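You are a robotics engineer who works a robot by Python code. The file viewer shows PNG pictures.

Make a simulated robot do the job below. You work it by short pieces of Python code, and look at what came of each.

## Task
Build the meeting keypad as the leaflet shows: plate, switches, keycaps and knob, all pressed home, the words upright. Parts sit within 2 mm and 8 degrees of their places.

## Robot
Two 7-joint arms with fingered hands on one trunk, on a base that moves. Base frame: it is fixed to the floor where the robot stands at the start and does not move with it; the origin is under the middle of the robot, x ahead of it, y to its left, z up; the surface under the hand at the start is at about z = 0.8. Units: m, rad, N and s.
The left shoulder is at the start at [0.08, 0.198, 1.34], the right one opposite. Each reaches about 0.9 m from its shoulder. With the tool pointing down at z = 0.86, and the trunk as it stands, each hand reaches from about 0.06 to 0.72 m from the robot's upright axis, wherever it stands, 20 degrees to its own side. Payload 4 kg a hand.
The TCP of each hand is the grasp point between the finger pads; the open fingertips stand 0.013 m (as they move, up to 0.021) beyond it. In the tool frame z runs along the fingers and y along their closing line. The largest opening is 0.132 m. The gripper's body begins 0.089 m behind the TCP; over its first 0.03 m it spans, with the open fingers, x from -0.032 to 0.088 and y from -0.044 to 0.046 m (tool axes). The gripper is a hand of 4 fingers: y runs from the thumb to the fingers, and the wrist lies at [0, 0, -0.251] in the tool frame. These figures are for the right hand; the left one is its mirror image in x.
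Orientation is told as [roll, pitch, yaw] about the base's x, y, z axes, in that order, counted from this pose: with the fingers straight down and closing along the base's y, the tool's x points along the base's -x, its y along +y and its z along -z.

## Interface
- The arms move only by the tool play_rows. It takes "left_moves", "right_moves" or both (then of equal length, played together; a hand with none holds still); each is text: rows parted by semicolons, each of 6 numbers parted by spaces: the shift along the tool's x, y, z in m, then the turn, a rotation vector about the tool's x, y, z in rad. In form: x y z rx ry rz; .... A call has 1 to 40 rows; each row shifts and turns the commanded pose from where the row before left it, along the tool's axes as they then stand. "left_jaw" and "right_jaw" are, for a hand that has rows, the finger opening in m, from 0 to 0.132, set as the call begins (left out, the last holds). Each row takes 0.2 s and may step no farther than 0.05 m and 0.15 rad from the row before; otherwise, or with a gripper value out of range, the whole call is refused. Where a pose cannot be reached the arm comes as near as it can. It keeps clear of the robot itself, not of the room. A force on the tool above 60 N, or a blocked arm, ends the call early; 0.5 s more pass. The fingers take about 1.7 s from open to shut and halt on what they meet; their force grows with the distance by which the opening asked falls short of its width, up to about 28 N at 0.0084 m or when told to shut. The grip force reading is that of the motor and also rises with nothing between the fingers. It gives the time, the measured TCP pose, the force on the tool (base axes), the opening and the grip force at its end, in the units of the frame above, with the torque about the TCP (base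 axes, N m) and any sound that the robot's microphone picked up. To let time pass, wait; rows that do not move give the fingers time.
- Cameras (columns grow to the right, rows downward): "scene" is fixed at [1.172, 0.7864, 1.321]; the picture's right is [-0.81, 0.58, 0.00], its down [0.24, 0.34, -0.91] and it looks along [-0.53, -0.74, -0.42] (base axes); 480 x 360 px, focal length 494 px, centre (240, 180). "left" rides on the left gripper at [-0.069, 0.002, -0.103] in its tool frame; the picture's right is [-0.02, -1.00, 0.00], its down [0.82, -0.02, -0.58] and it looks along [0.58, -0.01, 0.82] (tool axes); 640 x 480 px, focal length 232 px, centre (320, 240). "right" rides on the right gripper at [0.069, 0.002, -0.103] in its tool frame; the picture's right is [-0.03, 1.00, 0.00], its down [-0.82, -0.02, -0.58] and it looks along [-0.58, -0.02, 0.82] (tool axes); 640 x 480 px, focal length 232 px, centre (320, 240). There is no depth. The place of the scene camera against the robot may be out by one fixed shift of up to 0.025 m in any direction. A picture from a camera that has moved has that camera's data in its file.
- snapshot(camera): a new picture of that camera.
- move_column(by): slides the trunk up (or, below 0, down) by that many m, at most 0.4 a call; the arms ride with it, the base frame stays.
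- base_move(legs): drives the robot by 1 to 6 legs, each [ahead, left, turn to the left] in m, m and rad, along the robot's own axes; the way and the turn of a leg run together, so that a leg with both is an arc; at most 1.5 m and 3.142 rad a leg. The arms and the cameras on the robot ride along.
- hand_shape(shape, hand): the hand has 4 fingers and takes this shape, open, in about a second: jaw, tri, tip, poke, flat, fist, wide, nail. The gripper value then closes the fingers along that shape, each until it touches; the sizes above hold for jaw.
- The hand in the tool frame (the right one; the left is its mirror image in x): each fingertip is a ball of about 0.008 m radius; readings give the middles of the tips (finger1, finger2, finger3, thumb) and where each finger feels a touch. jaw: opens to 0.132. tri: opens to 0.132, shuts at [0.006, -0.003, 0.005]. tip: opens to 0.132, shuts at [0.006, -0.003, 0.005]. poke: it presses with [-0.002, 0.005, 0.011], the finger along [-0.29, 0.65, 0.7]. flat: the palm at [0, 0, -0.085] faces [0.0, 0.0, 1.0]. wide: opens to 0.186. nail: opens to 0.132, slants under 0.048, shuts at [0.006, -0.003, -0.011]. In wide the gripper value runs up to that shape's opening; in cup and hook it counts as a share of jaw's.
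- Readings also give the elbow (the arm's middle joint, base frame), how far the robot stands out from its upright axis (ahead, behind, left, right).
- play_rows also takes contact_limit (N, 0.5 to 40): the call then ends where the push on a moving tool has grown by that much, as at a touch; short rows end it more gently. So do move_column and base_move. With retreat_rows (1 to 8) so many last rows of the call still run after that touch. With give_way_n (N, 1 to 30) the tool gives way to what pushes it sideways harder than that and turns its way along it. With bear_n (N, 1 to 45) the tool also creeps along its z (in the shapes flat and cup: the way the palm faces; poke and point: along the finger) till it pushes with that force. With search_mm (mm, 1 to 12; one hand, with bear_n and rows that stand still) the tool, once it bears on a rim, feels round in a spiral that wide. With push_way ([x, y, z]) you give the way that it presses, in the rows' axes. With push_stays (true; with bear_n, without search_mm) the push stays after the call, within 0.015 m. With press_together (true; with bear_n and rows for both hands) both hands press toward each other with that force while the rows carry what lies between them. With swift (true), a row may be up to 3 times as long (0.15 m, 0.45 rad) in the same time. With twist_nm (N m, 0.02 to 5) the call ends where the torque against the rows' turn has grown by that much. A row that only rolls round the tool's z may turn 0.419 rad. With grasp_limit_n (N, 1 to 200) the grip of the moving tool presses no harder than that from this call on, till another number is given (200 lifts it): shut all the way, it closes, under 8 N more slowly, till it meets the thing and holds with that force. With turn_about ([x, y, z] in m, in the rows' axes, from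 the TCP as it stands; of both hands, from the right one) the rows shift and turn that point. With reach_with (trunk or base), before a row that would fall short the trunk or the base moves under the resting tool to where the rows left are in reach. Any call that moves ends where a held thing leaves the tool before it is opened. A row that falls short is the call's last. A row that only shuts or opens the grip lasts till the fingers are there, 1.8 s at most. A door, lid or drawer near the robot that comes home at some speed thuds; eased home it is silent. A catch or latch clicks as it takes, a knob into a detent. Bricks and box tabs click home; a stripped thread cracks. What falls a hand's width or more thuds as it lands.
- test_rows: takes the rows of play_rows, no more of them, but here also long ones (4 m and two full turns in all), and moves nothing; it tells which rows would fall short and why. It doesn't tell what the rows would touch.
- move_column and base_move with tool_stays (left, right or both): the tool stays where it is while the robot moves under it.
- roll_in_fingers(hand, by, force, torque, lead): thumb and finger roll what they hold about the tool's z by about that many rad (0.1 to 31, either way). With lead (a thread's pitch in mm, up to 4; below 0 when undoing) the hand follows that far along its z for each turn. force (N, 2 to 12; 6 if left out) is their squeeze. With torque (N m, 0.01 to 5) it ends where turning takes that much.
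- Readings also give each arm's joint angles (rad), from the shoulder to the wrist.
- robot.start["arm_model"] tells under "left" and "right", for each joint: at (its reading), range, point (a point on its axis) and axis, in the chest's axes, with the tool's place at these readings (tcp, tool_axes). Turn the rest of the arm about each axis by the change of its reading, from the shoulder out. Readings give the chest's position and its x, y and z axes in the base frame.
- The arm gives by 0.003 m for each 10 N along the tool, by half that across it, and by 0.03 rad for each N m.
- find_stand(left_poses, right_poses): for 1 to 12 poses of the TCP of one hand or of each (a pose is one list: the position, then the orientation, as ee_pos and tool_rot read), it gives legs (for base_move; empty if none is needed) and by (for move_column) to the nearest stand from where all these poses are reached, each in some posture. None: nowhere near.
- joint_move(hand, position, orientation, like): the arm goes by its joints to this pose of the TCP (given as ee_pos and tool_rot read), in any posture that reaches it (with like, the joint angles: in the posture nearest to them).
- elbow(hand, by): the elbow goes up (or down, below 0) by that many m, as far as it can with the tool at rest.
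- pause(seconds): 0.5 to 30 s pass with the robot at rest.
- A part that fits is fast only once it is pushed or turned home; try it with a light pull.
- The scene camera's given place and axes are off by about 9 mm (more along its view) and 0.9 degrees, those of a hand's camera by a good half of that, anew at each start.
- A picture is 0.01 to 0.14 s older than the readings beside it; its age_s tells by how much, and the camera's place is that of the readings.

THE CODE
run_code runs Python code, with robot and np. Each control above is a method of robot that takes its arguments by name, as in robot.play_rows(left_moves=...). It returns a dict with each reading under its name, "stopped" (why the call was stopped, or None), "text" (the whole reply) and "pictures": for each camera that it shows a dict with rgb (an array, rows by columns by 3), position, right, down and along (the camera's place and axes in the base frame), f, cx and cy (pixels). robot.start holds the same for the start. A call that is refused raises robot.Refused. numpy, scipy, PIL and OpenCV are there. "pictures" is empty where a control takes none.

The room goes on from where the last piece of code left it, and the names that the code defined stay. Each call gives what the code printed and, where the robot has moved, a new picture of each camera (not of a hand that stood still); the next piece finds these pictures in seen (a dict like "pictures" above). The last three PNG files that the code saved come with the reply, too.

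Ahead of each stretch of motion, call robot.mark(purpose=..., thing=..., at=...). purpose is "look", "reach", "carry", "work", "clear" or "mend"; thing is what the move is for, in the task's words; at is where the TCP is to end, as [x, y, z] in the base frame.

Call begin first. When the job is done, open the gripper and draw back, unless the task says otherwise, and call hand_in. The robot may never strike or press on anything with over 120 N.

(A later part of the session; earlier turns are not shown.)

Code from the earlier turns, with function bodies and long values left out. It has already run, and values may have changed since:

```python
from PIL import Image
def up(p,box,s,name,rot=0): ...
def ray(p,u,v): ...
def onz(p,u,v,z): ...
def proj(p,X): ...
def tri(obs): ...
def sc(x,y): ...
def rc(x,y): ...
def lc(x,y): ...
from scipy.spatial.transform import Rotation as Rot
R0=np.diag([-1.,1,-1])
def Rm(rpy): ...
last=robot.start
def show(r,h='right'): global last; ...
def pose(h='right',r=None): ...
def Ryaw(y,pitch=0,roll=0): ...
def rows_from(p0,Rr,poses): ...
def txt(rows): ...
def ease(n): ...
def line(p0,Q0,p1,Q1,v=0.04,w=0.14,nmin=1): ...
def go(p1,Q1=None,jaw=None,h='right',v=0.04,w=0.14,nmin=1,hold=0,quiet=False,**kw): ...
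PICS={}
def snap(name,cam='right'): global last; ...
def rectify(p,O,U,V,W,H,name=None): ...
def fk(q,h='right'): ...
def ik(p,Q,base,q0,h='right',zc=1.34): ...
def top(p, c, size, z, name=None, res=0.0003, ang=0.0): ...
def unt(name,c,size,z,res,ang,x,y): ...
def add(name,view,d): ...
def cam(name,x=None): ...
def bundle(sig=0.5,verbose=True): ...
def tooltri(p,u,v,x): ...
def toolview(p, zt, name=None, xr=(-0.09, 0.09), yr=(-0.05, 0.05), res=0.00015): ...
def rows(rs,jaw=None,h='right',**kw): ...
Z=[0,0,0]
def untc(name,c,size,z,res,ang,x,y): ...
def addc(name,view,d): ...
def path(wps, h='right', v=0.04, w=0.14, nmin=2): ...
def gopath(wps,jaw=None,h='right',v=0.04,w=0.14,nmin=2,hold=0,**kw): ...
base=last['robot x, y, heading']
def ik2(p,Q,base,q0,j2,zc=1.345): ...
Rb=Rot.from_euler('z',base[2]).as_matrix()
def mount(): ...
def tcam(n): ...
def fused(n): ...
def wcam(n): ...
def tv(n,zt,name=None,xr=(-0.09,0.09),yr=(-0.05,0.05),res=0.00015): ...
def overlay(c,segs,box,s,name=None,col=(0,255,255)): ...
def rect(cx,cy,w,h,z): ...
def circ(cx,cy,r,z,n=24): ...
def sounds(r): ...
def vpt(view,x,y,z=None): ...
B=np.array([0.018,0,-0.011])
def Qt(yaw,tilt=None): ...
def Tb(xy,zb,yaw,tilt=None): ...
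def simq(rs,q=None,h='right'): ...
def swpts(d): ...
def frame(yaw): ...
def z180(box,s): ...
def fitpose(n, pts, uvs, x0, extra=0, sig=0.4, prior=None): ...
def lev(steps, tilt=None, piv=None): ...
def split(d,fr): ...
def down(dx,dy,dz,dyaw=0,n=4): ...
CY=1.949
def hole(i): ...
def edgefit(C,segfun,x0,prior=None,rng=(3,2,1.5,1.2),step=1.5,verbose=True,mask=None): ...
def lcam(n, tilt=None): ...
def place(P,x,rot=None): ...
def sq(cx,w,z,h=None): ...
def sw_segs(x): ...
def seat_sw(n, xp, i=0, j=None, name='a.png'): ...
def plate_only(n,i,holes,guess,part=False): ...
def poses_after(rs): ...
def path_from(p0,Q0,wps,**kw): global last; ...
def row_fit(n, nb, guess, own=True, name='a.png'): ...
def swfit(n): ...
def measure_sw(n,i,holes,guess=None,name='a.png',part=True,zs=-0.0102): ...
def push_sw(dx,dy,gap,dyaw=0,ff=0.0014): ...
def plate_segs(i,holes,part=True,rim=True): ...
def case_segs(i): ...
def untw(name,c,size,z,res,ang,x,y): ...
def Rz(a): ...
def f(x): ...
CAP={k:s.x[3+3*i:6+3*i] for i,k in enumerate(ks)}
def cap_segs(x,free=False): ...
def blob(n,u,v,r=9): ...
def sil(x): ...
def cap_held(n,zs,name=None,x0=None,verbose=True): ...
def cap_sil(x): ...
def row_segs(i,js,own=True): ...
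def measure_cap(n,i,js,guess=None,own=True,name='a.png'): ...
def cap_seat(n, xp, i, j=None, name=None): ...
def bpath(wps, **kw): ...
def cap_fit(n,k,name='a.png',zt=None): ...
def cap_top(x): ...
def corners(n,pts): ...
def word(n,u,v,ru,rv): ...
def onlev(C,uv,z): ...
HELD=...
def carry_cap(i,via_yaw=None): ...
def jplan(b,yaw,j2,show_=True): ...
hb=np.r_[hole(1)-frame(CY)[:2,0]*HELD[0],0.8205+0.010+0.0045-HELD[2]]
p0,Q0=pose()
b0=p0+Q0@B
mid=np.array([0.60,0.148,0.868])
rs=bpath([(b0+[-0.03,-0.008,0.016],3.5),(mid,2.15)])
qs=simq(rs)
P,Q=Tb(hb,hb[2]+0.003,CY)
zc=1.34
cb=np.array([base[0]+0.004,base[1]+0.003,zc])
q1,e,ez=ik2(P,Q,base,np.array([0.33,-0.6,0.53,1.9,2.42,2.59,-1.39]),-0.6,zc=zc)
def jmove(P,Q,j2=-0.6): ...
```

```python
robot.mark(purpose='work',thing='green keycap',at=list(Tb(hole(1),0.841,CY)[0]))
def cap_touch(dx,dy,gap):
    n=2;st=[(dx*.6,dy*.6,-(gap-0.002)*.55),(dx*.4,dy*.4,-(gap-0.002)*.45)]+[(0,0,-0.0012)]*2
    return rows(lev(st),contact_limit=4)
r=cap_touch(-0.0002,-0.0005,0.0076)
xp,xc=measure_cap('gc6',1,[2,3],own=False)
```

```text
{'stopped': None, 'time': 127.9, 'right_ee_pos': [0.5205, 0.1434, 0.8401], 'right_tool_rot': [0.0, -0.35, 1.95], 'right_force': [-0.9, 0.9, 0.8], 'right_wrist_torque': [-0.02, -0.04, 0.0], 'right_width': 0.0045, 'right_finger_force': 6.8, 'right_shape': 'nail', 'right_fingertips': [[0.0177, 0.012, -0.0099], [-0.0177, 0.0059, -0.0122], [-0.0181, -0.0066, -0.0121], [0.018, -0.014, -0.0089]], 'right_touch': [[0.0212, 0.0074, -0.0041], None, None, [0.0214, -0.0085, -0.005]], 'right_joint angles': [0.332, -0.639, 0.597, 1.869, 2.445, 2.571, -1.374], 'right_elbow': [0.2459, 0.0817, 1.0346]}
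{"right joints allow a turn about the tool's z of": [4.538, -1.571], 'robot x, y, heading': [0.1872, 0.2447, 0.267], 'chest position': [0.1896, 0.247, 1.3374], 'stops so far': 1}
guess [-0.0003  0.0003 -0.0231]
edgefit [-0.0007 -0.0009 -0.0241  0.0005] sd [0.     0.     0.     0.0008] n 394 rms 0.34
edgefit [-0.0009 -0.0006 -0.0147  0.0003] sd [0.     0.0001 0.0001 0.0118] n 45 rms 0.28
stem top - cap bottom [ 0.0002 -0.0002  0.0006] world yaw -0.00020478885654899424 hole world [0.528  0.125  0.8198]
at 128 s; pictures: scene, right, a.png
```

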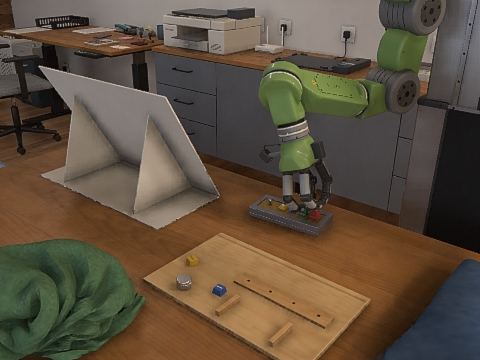

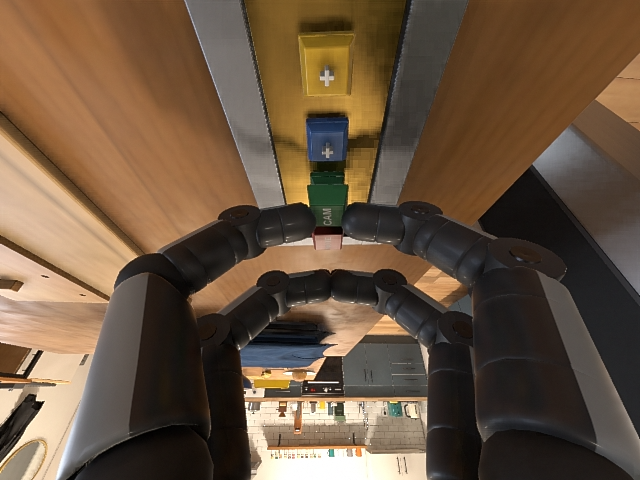

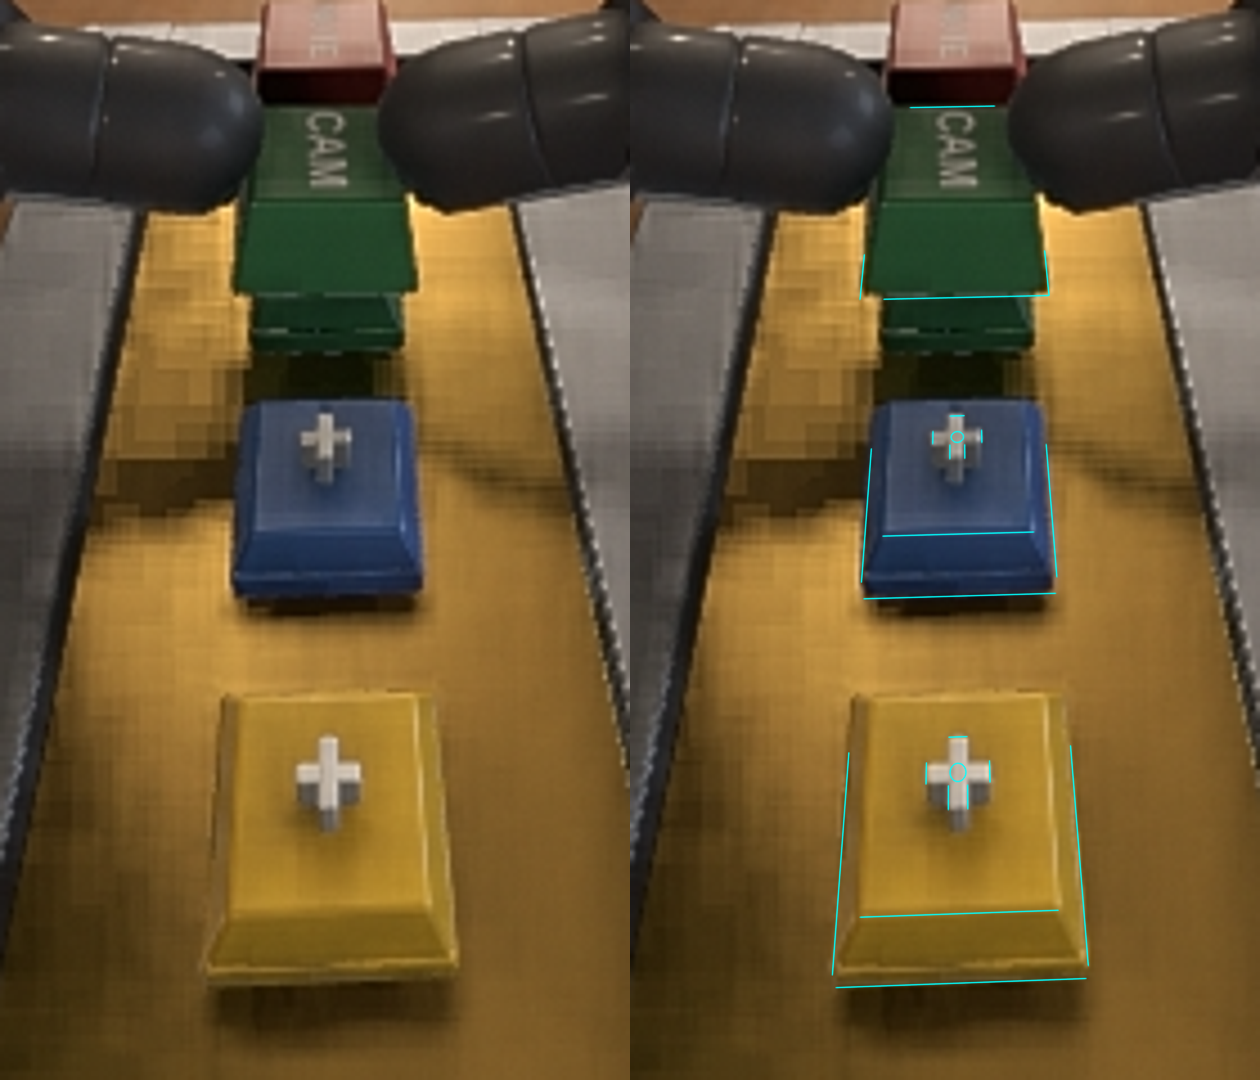

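```python
r=rows(lev([(-0.0002,-0.0001,-0.0012)]+[(0,0,-0.0012)]*11),contact_limit=16)
xp,xc=measure_cap('gc7',1,[2,3],own=False);cap_seat('gc7',xp,1)
up(PICS['gc7'],(290,160,370,265),10,'b.png',180)
```

```text
{'stopped': "stopped in row 12 (right hand): the force on the tool changed by as much as was asked; the commanded pose now lies on the row's line, as far along as the tool got", 'time': 130.8, 'right_ee_pos': [0.5205, 0.1432, 0.8338], 'right_tool_rot': [-0.003, -0.345, 1.949], 'right_force': [0.2, 0.7, 2.4], 'right_wrist_torque': [-0.07, -0.04, -0.01], 'right_width': 0.0055, 'right_finger_force': 6.7, 'right_shape': 'nail', 'right_fingertips': [[0.0175, 0.0136, -0.0102], [-0.0177, 0.0059, -0.0122], [-0.0181, -0.0066, -0.0121], [0.0183, -0.0137, -0.0107]], 'right_touch': [[0.022, 0.008, -0.0049], None, None, [0.0216, -0.0085, -0.0044]], 'right_joint angles': [0.323, -0.628, 0.571, 1.873, 2.468, 2.532, -1.342], 'right_elbow': [0.2451, 0.0795, 1.0328]}
{"right joints allow a turn about the tool's z of": [4.363, -1.222], 'robot x, y, heading': [0.1872, 0.2447, 0.267], 'chest position': [0.1895, 0.2469, 1.3373], 'heard': 'snap', 'stops so far': 1, 'stopped in row 12 (right hand)': "the force on the tool changed by as much as was asked; the commanded pose now lies on the row's line, as far along as the tool got"}
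guess [-0.0003 -0.     -0.0183]
edgefit [-0.0007 -0.0001 -0.0182 -0.0017] sd [0.     0.     0.     0.0008] n 409 rms 0.39
edgefit [-0.0009 -0.0005 -0.0136  0.0636] sd [0.     0.0001 0.0001 0.0186] n 33 rms 0.5
stem top - cap bottom [0.0003 0.0004 0.0054] world yaw 0.0653118241511741 hole world [0.527  0.1246 0.8209]
cap 1 underside over plate [0.007 0.   ]
at 131 s; pictures: scene, right, a.png, b.png
```

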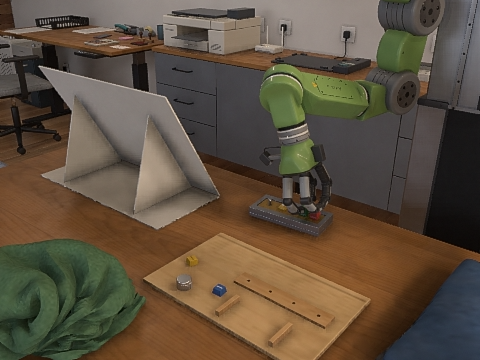

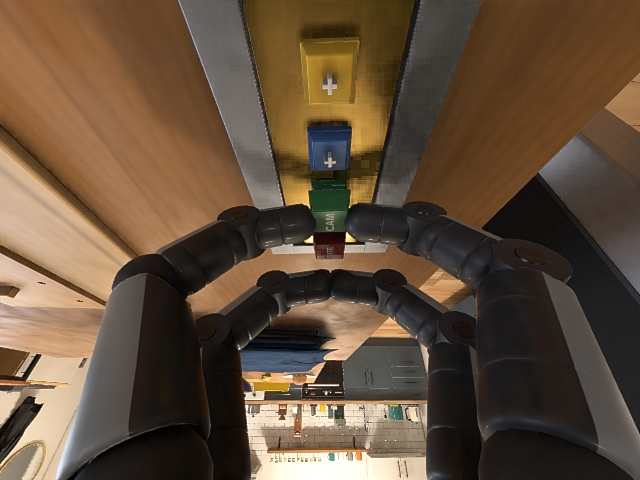

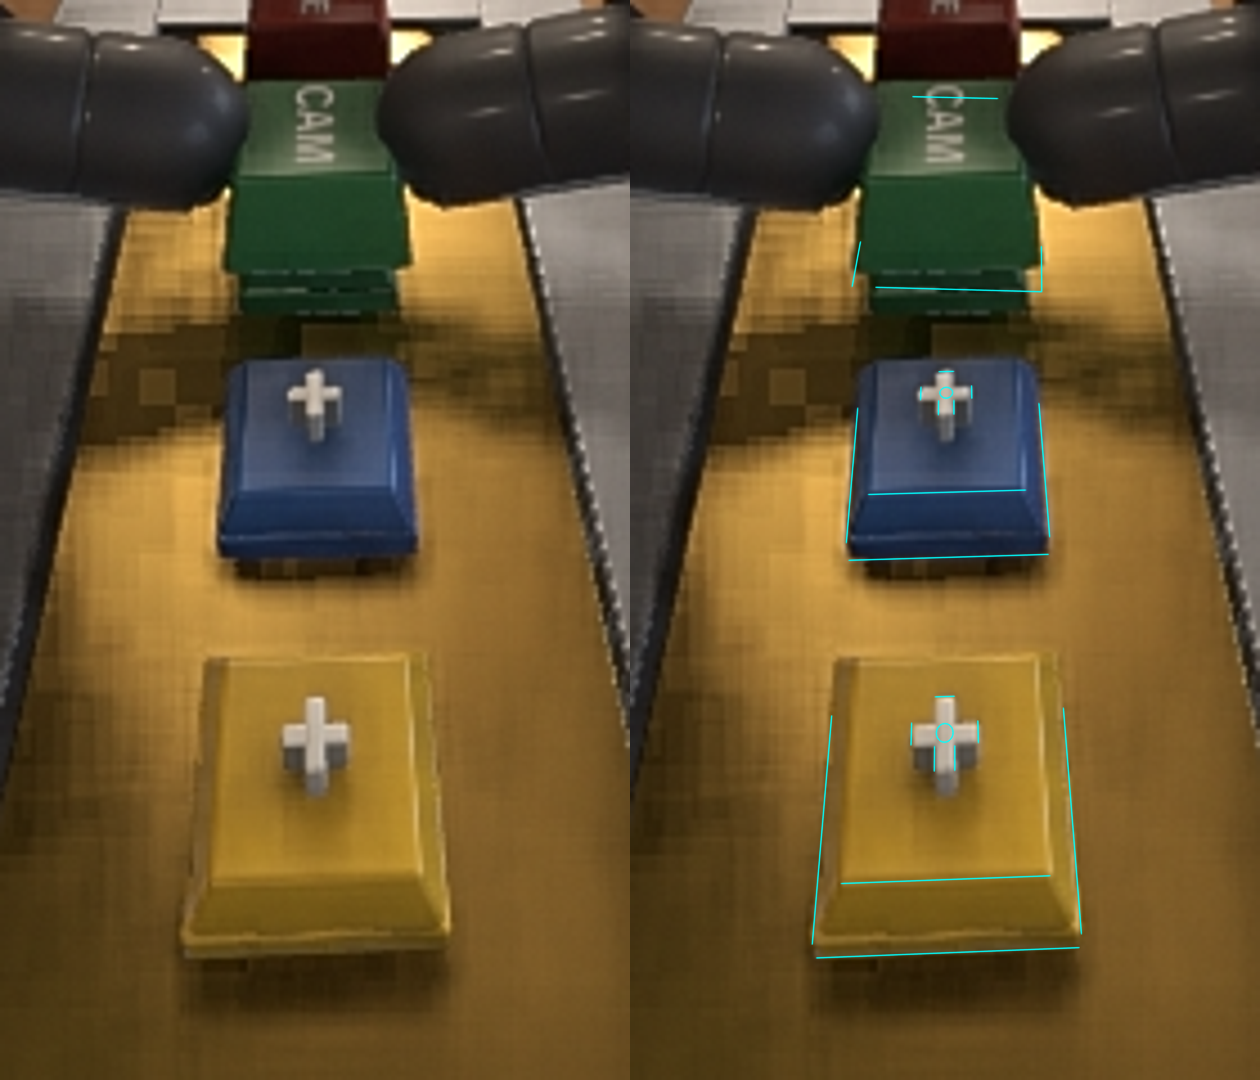

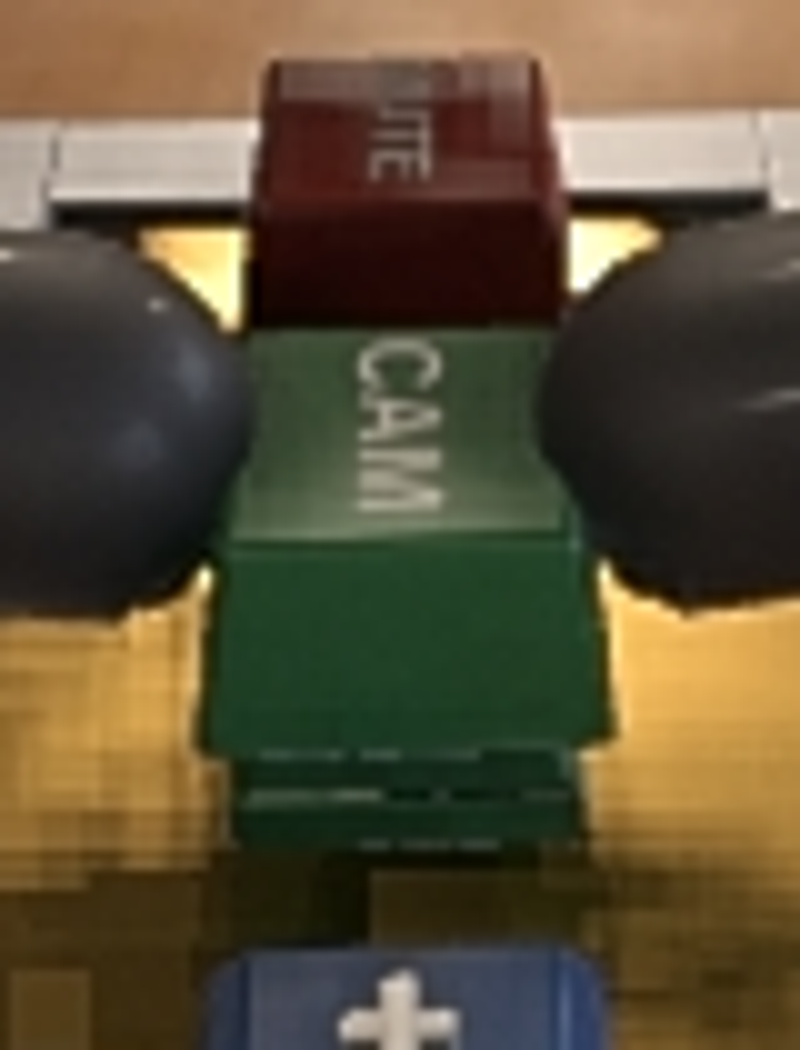

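```python
robot.mark(purpose='clear',thing='green keycap',at=list(Tb(hole(1),0.855,CY)[0]))
r=rows(lev([(0,0,0.001),(0,0,0.006),(0,0,0.010)]),jaw=0.022)
snap('gc8')
yw=CAP['blue'][2]+np.pi/2
p0,Q0=pose();b0=p0+Q0@B;gb=np.r_[CAP['blue'][:2],0.838]
robot.mark(purpose='reach',thing='blue keycap',at=list(Tb(CAP['blue'],0.822,yw)[0]))
rs=bpath([(b0+[0.035,0.013,0.005],CY),(gb+[-0.035,-0.013,0.012],yw),(gb,yw)]);qs=simq(rs);print(len(rs),np.round(qs[-1],2))
r=rows(rs)
x=cap_fit('bc1','blue')
up(PICS['gc8'],(285,140,375,255),9,'b.png',180)
```

```text
{'stopped': None, 'time': 133.5, 'right_ee_pos': [0.5203, 0.1425, 0.8495], 'right_tool_rot': [-0.003, -0.346, 1.948], 'right_force': [-0.4, -0.7, -1.2], 'right_wrist_torque': [-0.02, -0.02, 0.02], 'right_width': 0.0219, 'right_finger_force': 0.1, 'right_shape': 'nail', 'right_fingertips': [[0.0186, 0.02, -0.0119], [-0.0179, 0.0183, -0.0104], [-0.0182, -0.0188, -0.0114], [0.0183, -0.0197, -0.011]], 'right_joint angles': [0.325, -0.66, 0.637, 1.876, 2.409, 2.616, -1.396], 'right_elbow': [0.2479, 0.0797, 1.0379]}
{"right joints allow a turn about the tool's z of": [4.538, -0.698], 'robot x, y, heading': [0.1872, 0.2447, 0.267], 'chest position': [0.1896, 0.247, 1.3374], 'stops so far': 1}
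11 [ 0.1   0.44  0.22  1.01  2.75  2.14 -0.88]
{'stopped': None, 'time': 136.0, 'right_ee_pos': [0.7943, 0.2465, 0.8324], 'right_tool_rot': [0.006, -0.357, 1.922], 'right_force': [-0.2, -0.3, -0.1], 'right_wrist_torque': [0.0, -0.02, 0.01], 'right_width': 0.0219, 'right_finger_force': 0.0, 'right_shape': 'nail', 'right_fingertips': [[0.0179, 0.0191, -0.011], [-0.0179, 0.0183, -0.0104], [-0.0182, -0.0188, -0.0114], [0.0183, -0.0197, -0.011]], 'right_joint angles': [0.096, 0.443, 0.229, 0.993, 2.754, 2.143, -0.881], 'right_elbow': [0.5197, 0.1108, 1.0748]}
{"right joints allow a turn about the tool's z of": [3.84, -2.094], 'robot x, y, heading': [0.1872, 0.2447, 0.267], 'chest position': [0.1935, 0.2472, 1.3381], 'stops so far': 1}
guess [ 0.0024  0.0014 -0.0289]
edgefit [ 0.002   0.0009 -0.0289  0.0098] sd [0.0001 0.0001 0.     0.0101] n 65 rms 0.45
cap world [0.8003 0.2248 0.808 ]
at 136 s; pictures: scene, right, a.png, b.png
```

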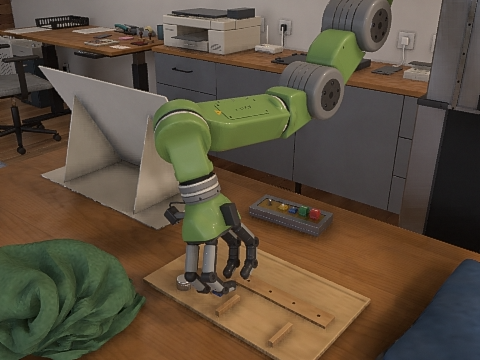

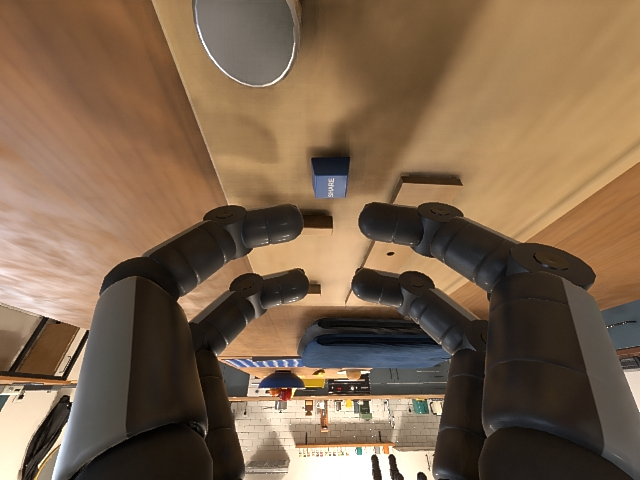

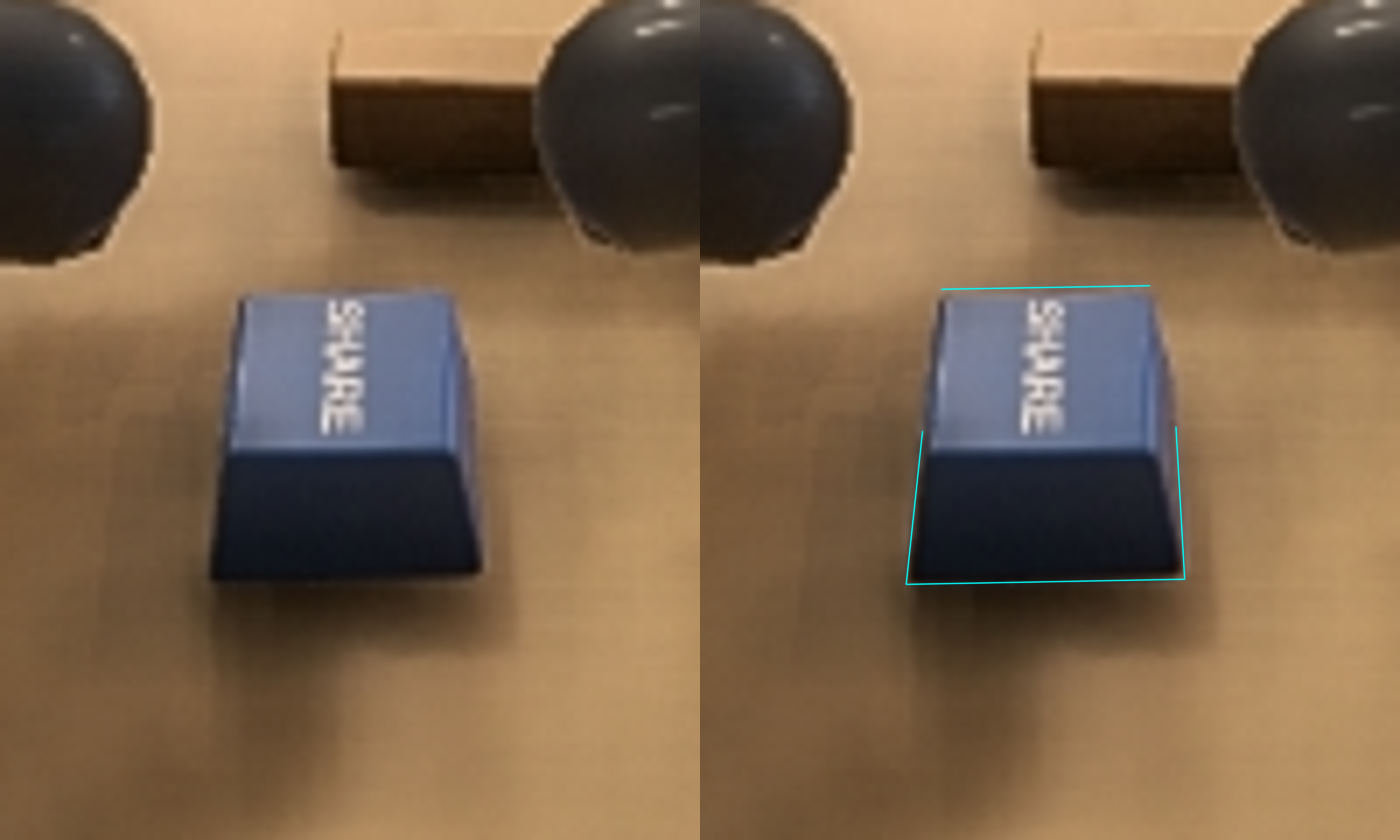

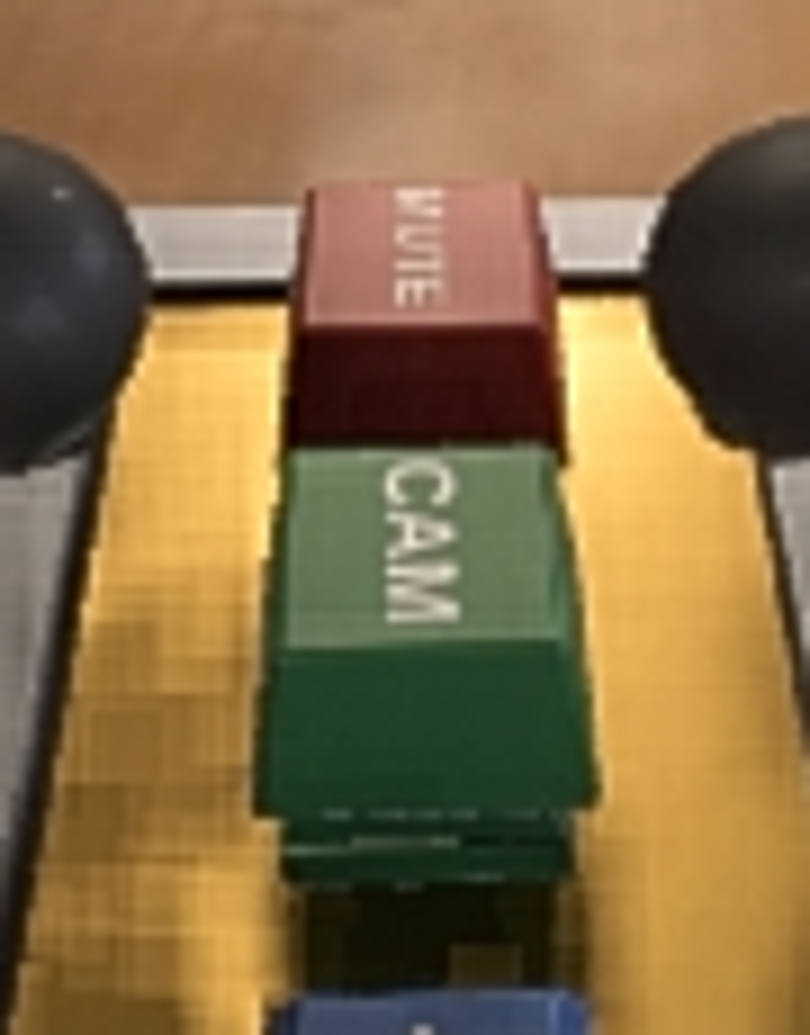

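```python
def ring(cx,cy,r,z,n=32,sel=None):
    c_=circ(cx,cy,r,z,n);return np.array([(c_[k],c_[k+1]) for k in (range(n) if sel is None else sel)])
vk=((0.845,0.178),(0.05,0.05),0.824,0.000125,0.0)
Image.fromarray(np.vstack([np.hstack([top(wcam(n),vk[0],vk[1],vk[2],None,vk[3],vk[4]) for n in nn]) for nn in(['tray3','pl1','pl4'],['gc1','gc2','bc1'])])).save('a.png')
up(PICS['gc2'],(430,0,610,170),6,'b.png',180)
```

```text
at 136 s; pictures: a.png, b.png
```

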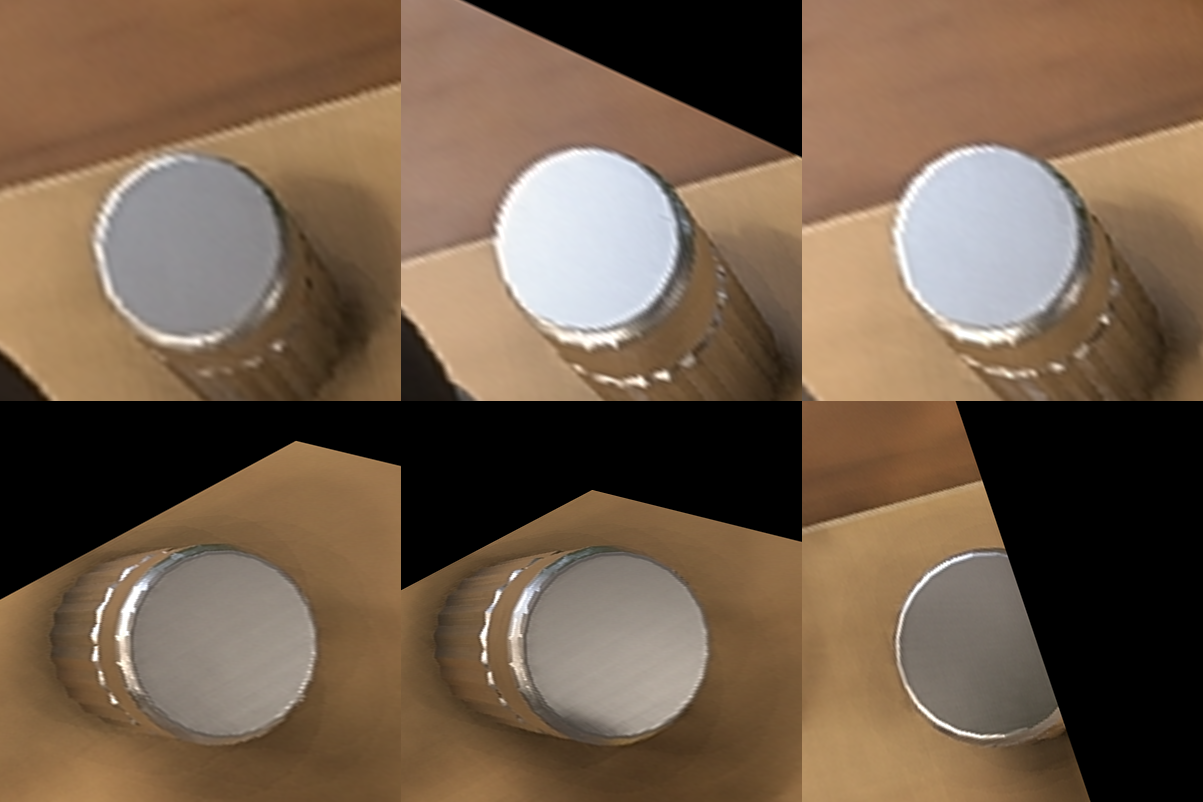

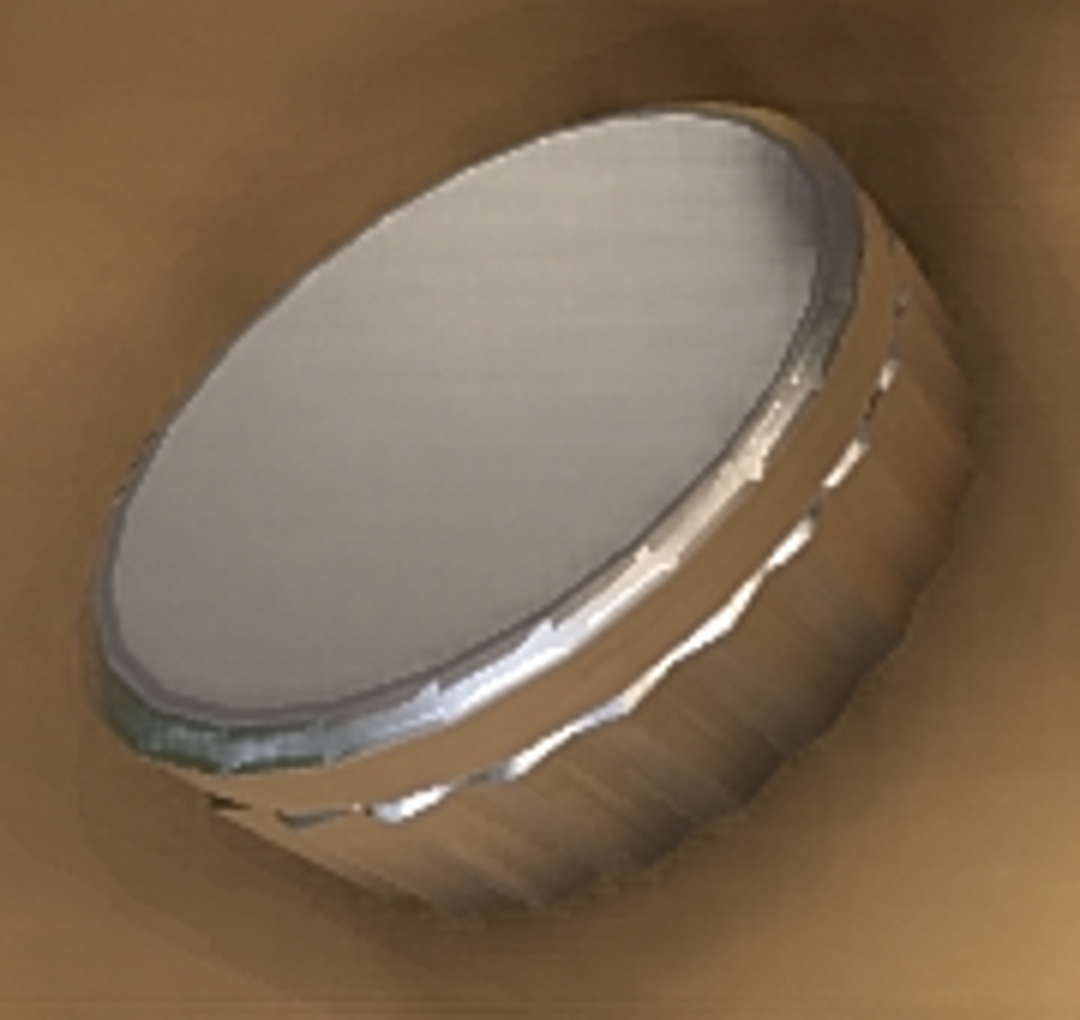

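```python
KH=0.0165
def knob_top(n,g,r=None,z=None):
    C=lcam(n);g=np.array(g,float)
    pr=(lambda x:[(x[3]-r)/0.000005]) if r else (lambda x:[(x[2]-z)/0.00001])
    return edgefit(C,lambda x:ring(x[0],x[1],x[3],x[2],40),np.r_[g,r or 0.0112],prior=pr,rng=(4,2.5,1.5,1.2))
def lev_of(n,uv,z): return onlev(lcam(n),uv,z)
k1=knob_top('gc1',lev_of('gc1',(505,81),-0.0307+KH),z=-0.0307+KH)
k2=knob_top('gc2',lev_of('gc2',(530,104),-0.0136+KH),z=-0.0136+KH)
C=lcam('bc1');g=C['F'].T@(np.r_[0.8397,0.1789,0.8245]-C['Bw'])
k3=knob_top('bc1',g,r=0.5*(k1[3]+k2[3]));print('tray z',k3[2]-KH)
Image.fromarray(np.hstack([overlay(lcam('gc1'),list(ring(*k1[:2],k1[3],k1[2])),np.array((430,0,570,140)),5),overlay(C,list(ring(*k3[:2],k3[3],k3[2])),np.array((180,0,320,140)),5)])).save('b.png')
```

```text
edgefit [ 0.0442  0.0503 -0.0142  0.0118] sd [0. 0. 0. 0.] n 123 rms 0.51
edgefit [0.046  0.0469 0.0029 0.0117] sd [0. 0. 0. 0.] n 171 rms 0.46
edgefit [ 0.0577 -0.0204 -0.0132  0.0117] sd [0.     0.     0.0001 0.    ] n 127 rms 0.25
tray z -0.029742266563485824
at 136 s; pictures: b.png
```

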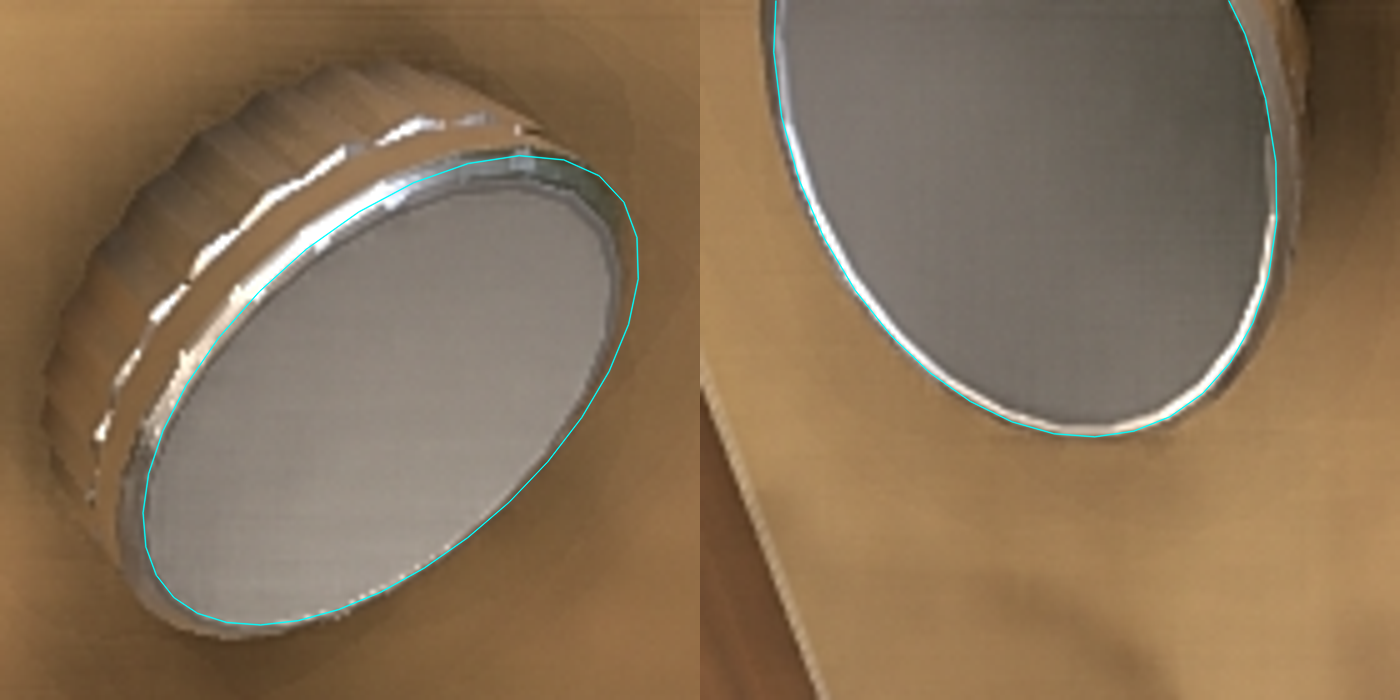

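```python
print(list(PICS)[-12:])
up(PICS['bc1'],(160,60,480,300),3,'a.png',180)
```

```text
['rc8', 'rc9', 'rc10', 'gc1', 'gc2', 'gc3', 'gc4', 'gc5', 'gc6', 'gc7', 'gc8', 'bc1']
at 136 s; pictures: a.png
```

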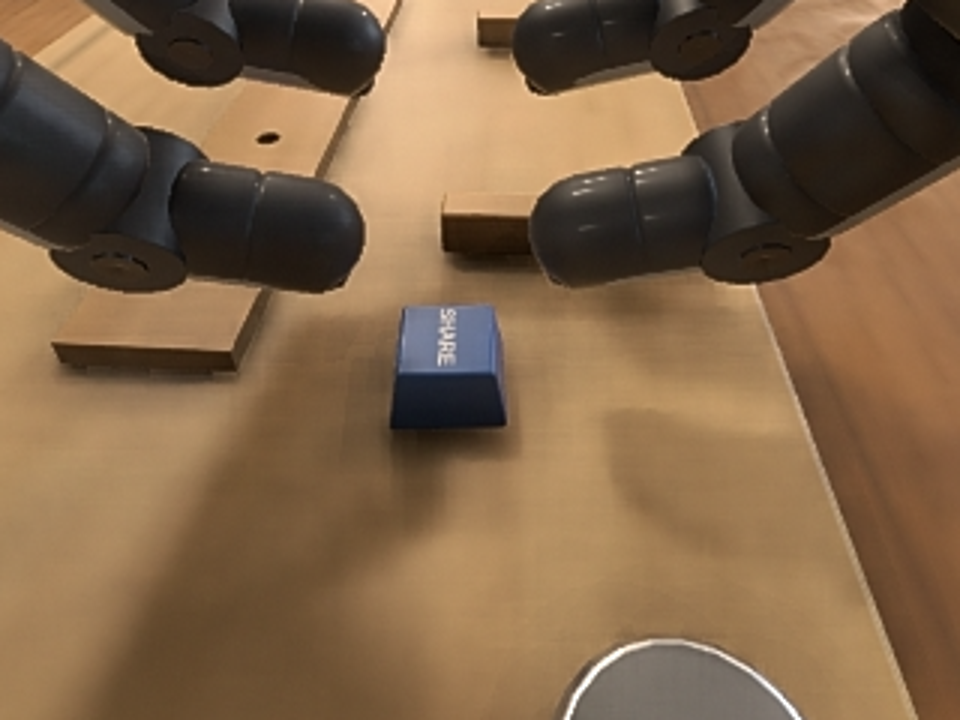

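```python
x_,y_,z_=0.0015,0.0009,-0.0294
r=rows(lev(down(x_+0.0008,y_+0.0003,z_+0.0143,-0.007,n=5)),jaw=0.019,contact_limit=6)
snap('bc2');up(PICS['bc2'],(240,110,400,230),6,'a.png',180)
```

```text
{'stopped': None, 'time': 137.7, 'right_ee_pos': [0.7924, 0.2431, 0.8177], 'right_tool_rot': [0.003, -0.353, 1.915], 'right_force': [0.0, -0.5, -0.5], 'right_wrist_torque': [0.0, 0.0, 0.02], 'right_width': 0.0183, 'right_finger_force': 0.0, 'right_shape': 'nail', 'right_fingertips': [[0.0181, 0.0172, -0.0102], [-0.0186, 0.017, -0.0103], [-0.0179, -0.0174, -0.011], [0.0196, -0.0187, -0.0114]], 'right_joint angles': [0.101, 0.447, 0.201, 0.979, 2.787, 2.08, -0.857], 'right_elbow': [0.5153, 0.1111, 1.073]}
{"right joints allow a turn about the tool's z of": [3.84, -2.094], 'robot x, y, heading': [0.1872, 0.2447, 0.267], 'chest position': [0.193, 0.2471, 1.3381], 'stops so far': 1}
at 138 s; pictures: scene, right, a.png
```

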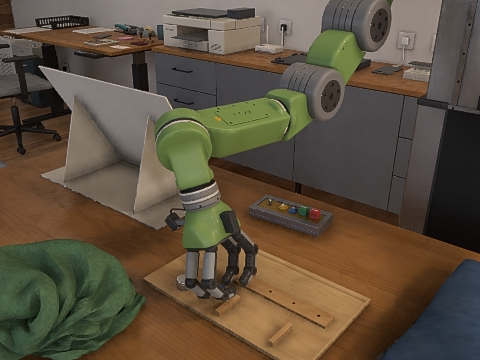

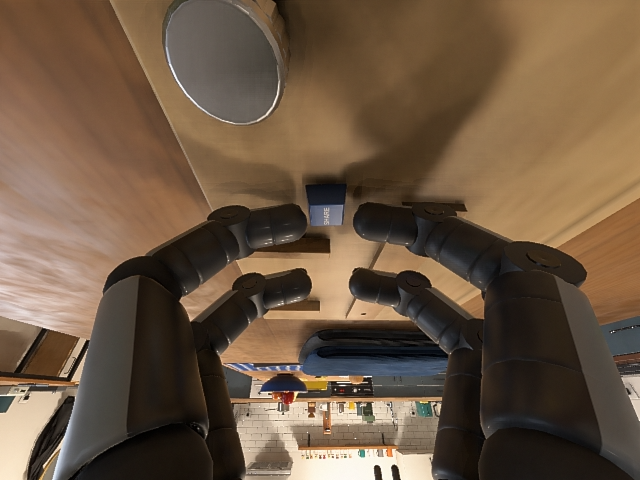

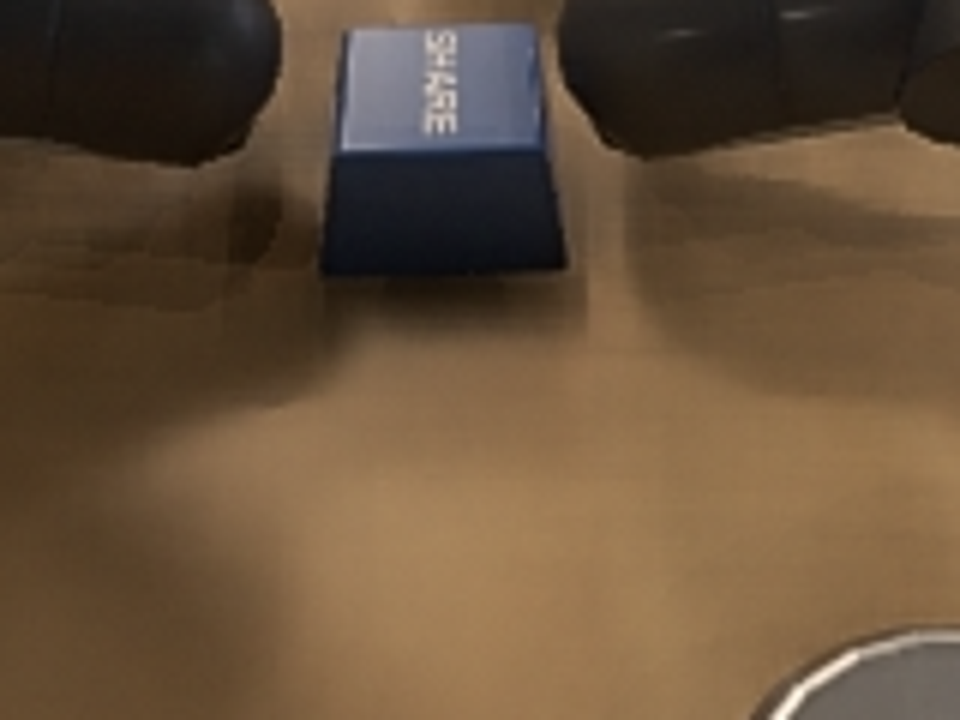

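```python
C=lcam('bc2');print(C['Bw'])
for zt in(-0.0138,-0.0143,-0.0148):
    x=edgefit(C,cap_sil,[-0.001,0,zt,0],rng=(4,3,2,1.2),prior=lambda x:[(x[2]-zt)/0.00003])
x=edgefit(C,cap_sil,[-0.001,0,-0.0143,0],rng=(4,3,2,1.2))
for n in('gc2','gc3','gc4'):
    C2=lcam(n);print(n,C2['Bw']);edgefit(C2,cap_sil,[-0.001,0,-0.0143,0],rng=(4,3,2,1.2),prior=lambda x:[(x[2]+0.0143)/0.00003])
```

```text
[0.7984 0.2237 0.8223]
edgefit [ 0.0005 -0.0006 -0.0138 -0.1268] sd [0.0001 0.0001 0.     0.0215] n 36 rms 0.44
edgefit [-0.0001 -0.0007 -0.0143 -0.1131] sd [0.0001 0.0001 0.     0.0196] n 40 rms 0.43
edgefit [-0.0008 -0.0009 -0.0148 -0.0704] sd [0.0001 0.0001 0.     0.0195] n 47 rms 0.4
edgefit [-0.0025 -0.0012 -0.0165 -0.0245] sd [0.0003 0.0001 0.0003 0.0173] n 47 rms 0.23
gc2 [0.7766 0.195  0.8213]
edgefit [-0.0019 -0.     -0.0143 -0.0227] sd [0.0001 0.0001 0.     0.0144] n 41 rms 0.33
gc3 [0.7764 0.1955 0.8213]
edgefit [-0.0015  0.0002 -0.0143 -0.0241] sd [0.0001 0.0001 0.     0.0131] n 45 rms 0.33
gc4 [0.775  0.1936 0.8396]
edgefit [-0.0014 -0.0001 -0.0143 -0.0283] sd [0.0001 0.0001 0.     0.0143] n 48 rms 0.36
at 138 s; pictures: none, as the robot has not moved
```

```python
snap('bc2b')
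ims=[]
for n in('gc2','gc3','bc2','bc2b'):
    C2=lcam(n);print(n,C2['Bw'],PICS[n]['tcp'],PICS[n].get('age_s'));x=edgefit(C2,cap_sil,[-0.002,0,-0.0155,0],rng=(4,3,2,1.2))
    ims.append(overlay(C2,list(cap_sil(x)),np.array((290,170,360,240)),7))
Image.fromarray(np.vstack([np.hstack(ims[:2]),np.hstack(ims[2:])])).rotate(180).save('a.png')
```

```text
gc2 [0.7766 0.195  0.8213] [0.7582 0.185  0.817 ] 0.092
edgefit [-0.0028  0.0001 -0.0153 -0.0248] sd [0.0004 0.0001 0.0005 0.0146] n 44 rms 0.36
gc3 [0.7764 0.1955 0.8213] [0.758  0.1854 0.817 ] 0.101
edgefit [-0.0031  0.0005 -0.0161 -0.0207] sd [0.0004 0.0001 0.0005 0.0138] n 42 rms 0.38
bc2 [0.7984 0.2237 0.8223] [0.7924 0.2431 0.8177] 0.085
edgefit [-0.0025 -0.0012 -0.0165 -0.0245] sd [0.0003 0.0001 0.0003 0.0173] n 47 rms 0.23
bc2b [0.7984 0.2237 0.8223] [0.7924 0.2431 0.8177] 0.085
edgefit [-0.0025 -0.0012 -0.0164 -0.0252] sd [0.0003 0.0001 0.0003 0.0173] n 47 rms 0.23
at 138 s; pictures: a.png
```

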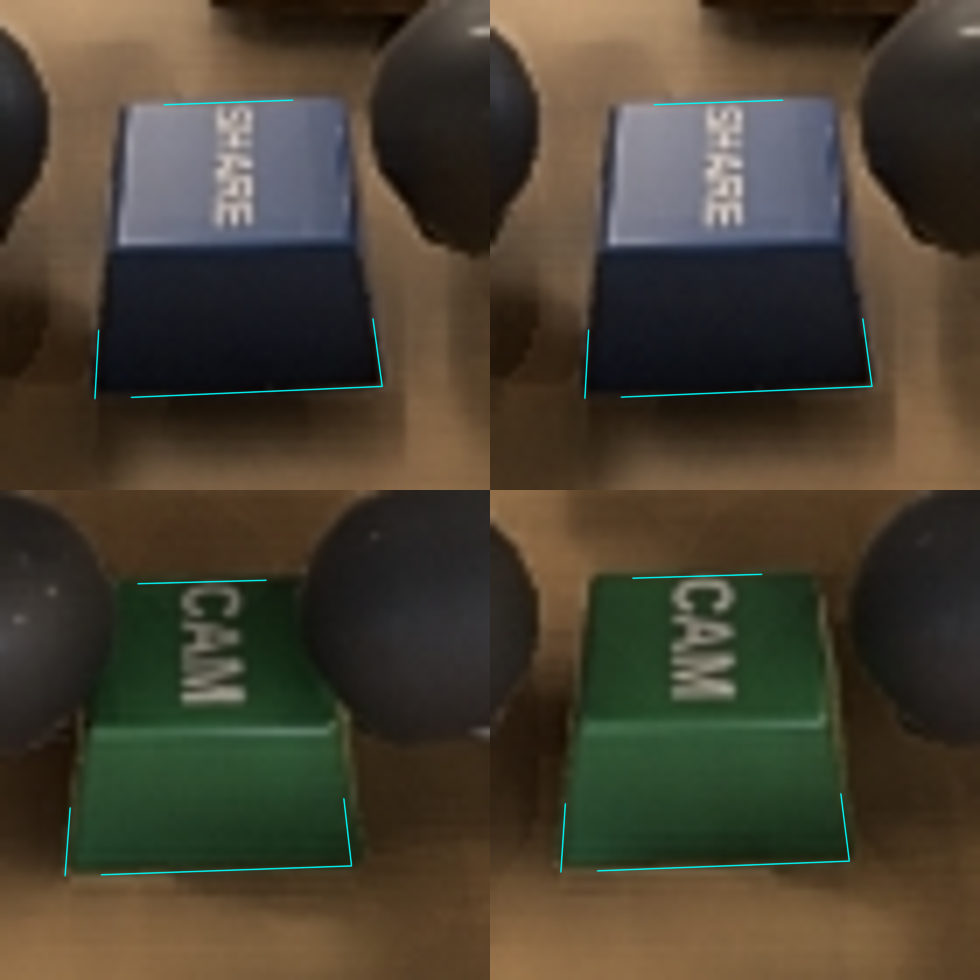

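```python
r=rows(lev([(0.0002,-0.0011,-0.001)]))
r=rows([Z],jaw=0.0,grasp_limit_n=7)
snap('bc3');C=lcam('bc3');print(C['Bw'])
xb=edgefit(C,cap_sil,[-0.001,0,-0.0140,0],rng=(4,3,2,1.2),prior=lambda x:[(x[2]+0.0140)/0.00003])
x=edgefit(C,cap_sil,[-0.002,0,-0.0155,0],rng=(4,3,2,1.2))
up(PICS['bc3'],(240,110,400,230),6,'a.png',180)
```

```text
{'stopped': None, 'time': 138.2, 'right_ee_pos': [0.7938, 0.242, 0.8173], 'right_tool_rot': [0.003, -0.353, 1.915], 'right_force': [0.1, -0.4, -0.7], 'right_wrist_torque': [0.0, 0.06, 0.0], 'right_width': 0.0183, 'right_finger_force': 0.1, 'right_shape': 'nail', 'right_fingertips': [[0.0181, 0.0172, -0.0102], [-0.0186, 0.017, -0.0103], [-0.0179, -0.0174, -0.011], [0.0196, -0.0187, -0.0114]], 'right_joint angles': [0.101, 0.454, 0.197, 0.972, 2.791, 2.073, -0.853], 'right_elbow': [0.5181, 0.109, 1.0725]}
{"right joints allow a turn about the tool's z of": [3.84, -2.094], 'robot x, y, heading': [0.1872, 0.2447, 0.267], 'chest position': [0.193, 0.2471, 1.3381], 'stops so far': 1}
{'stopped': None, 'time': 139.1, 'right_ee_pos': [0.7937, 0.2421, 0.8174], 'right_tool_rot': [0.003, -0.353, 1.915], 'right_force': [-0.1, 0.1, 0.2], 'right_mean force': [-0.08, -0.17, 0.23], 'right_wrist_torque': [-0.03, 0.0, 0.0], 'right_width': 0.0075, 'right_finger_force': 1.3, 'right_shape': 'nail', 'right_fingertips': [[0.0183, 0.0138, -0.0105], [-0.0181, 0.008, -0.011], [-0.0172, -0.0073, -0.0109], [0.019, -0.0143, -0.0107]], 'right_touch': [None, None, None, [0.0198, -0.007, -0.0081]], 'right_joint angles': [0.101, 0.452, 0.197, 0.972, 2.791, 2.073, -0.853], 'right_elbow': [0.5181, 0.109, 1.0725]}
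{"right joints allow a turn about the tool's z of": [3.84, -2.094], 'robot x, y, heading': [0.1872, 0.2447, 0.267], 'chest position': [0.193, 0.2471, 1.3381], 'stops so far': 1}
[0.7996 0.2226 0.822 ]
edgefit [-0.0009  0.0005 -0.014  -0.053 ] sd [0.0001 0.0001 0.     0.0172] n 40 rms 0.29
edgefit [-0.0025  0.0003 -0.0155 -0.029 ] sd [0.0004 0.0001 0.0003 0.0184] n 46 rms 0.22
at 139 s; pictures: scene, right, a.png
```

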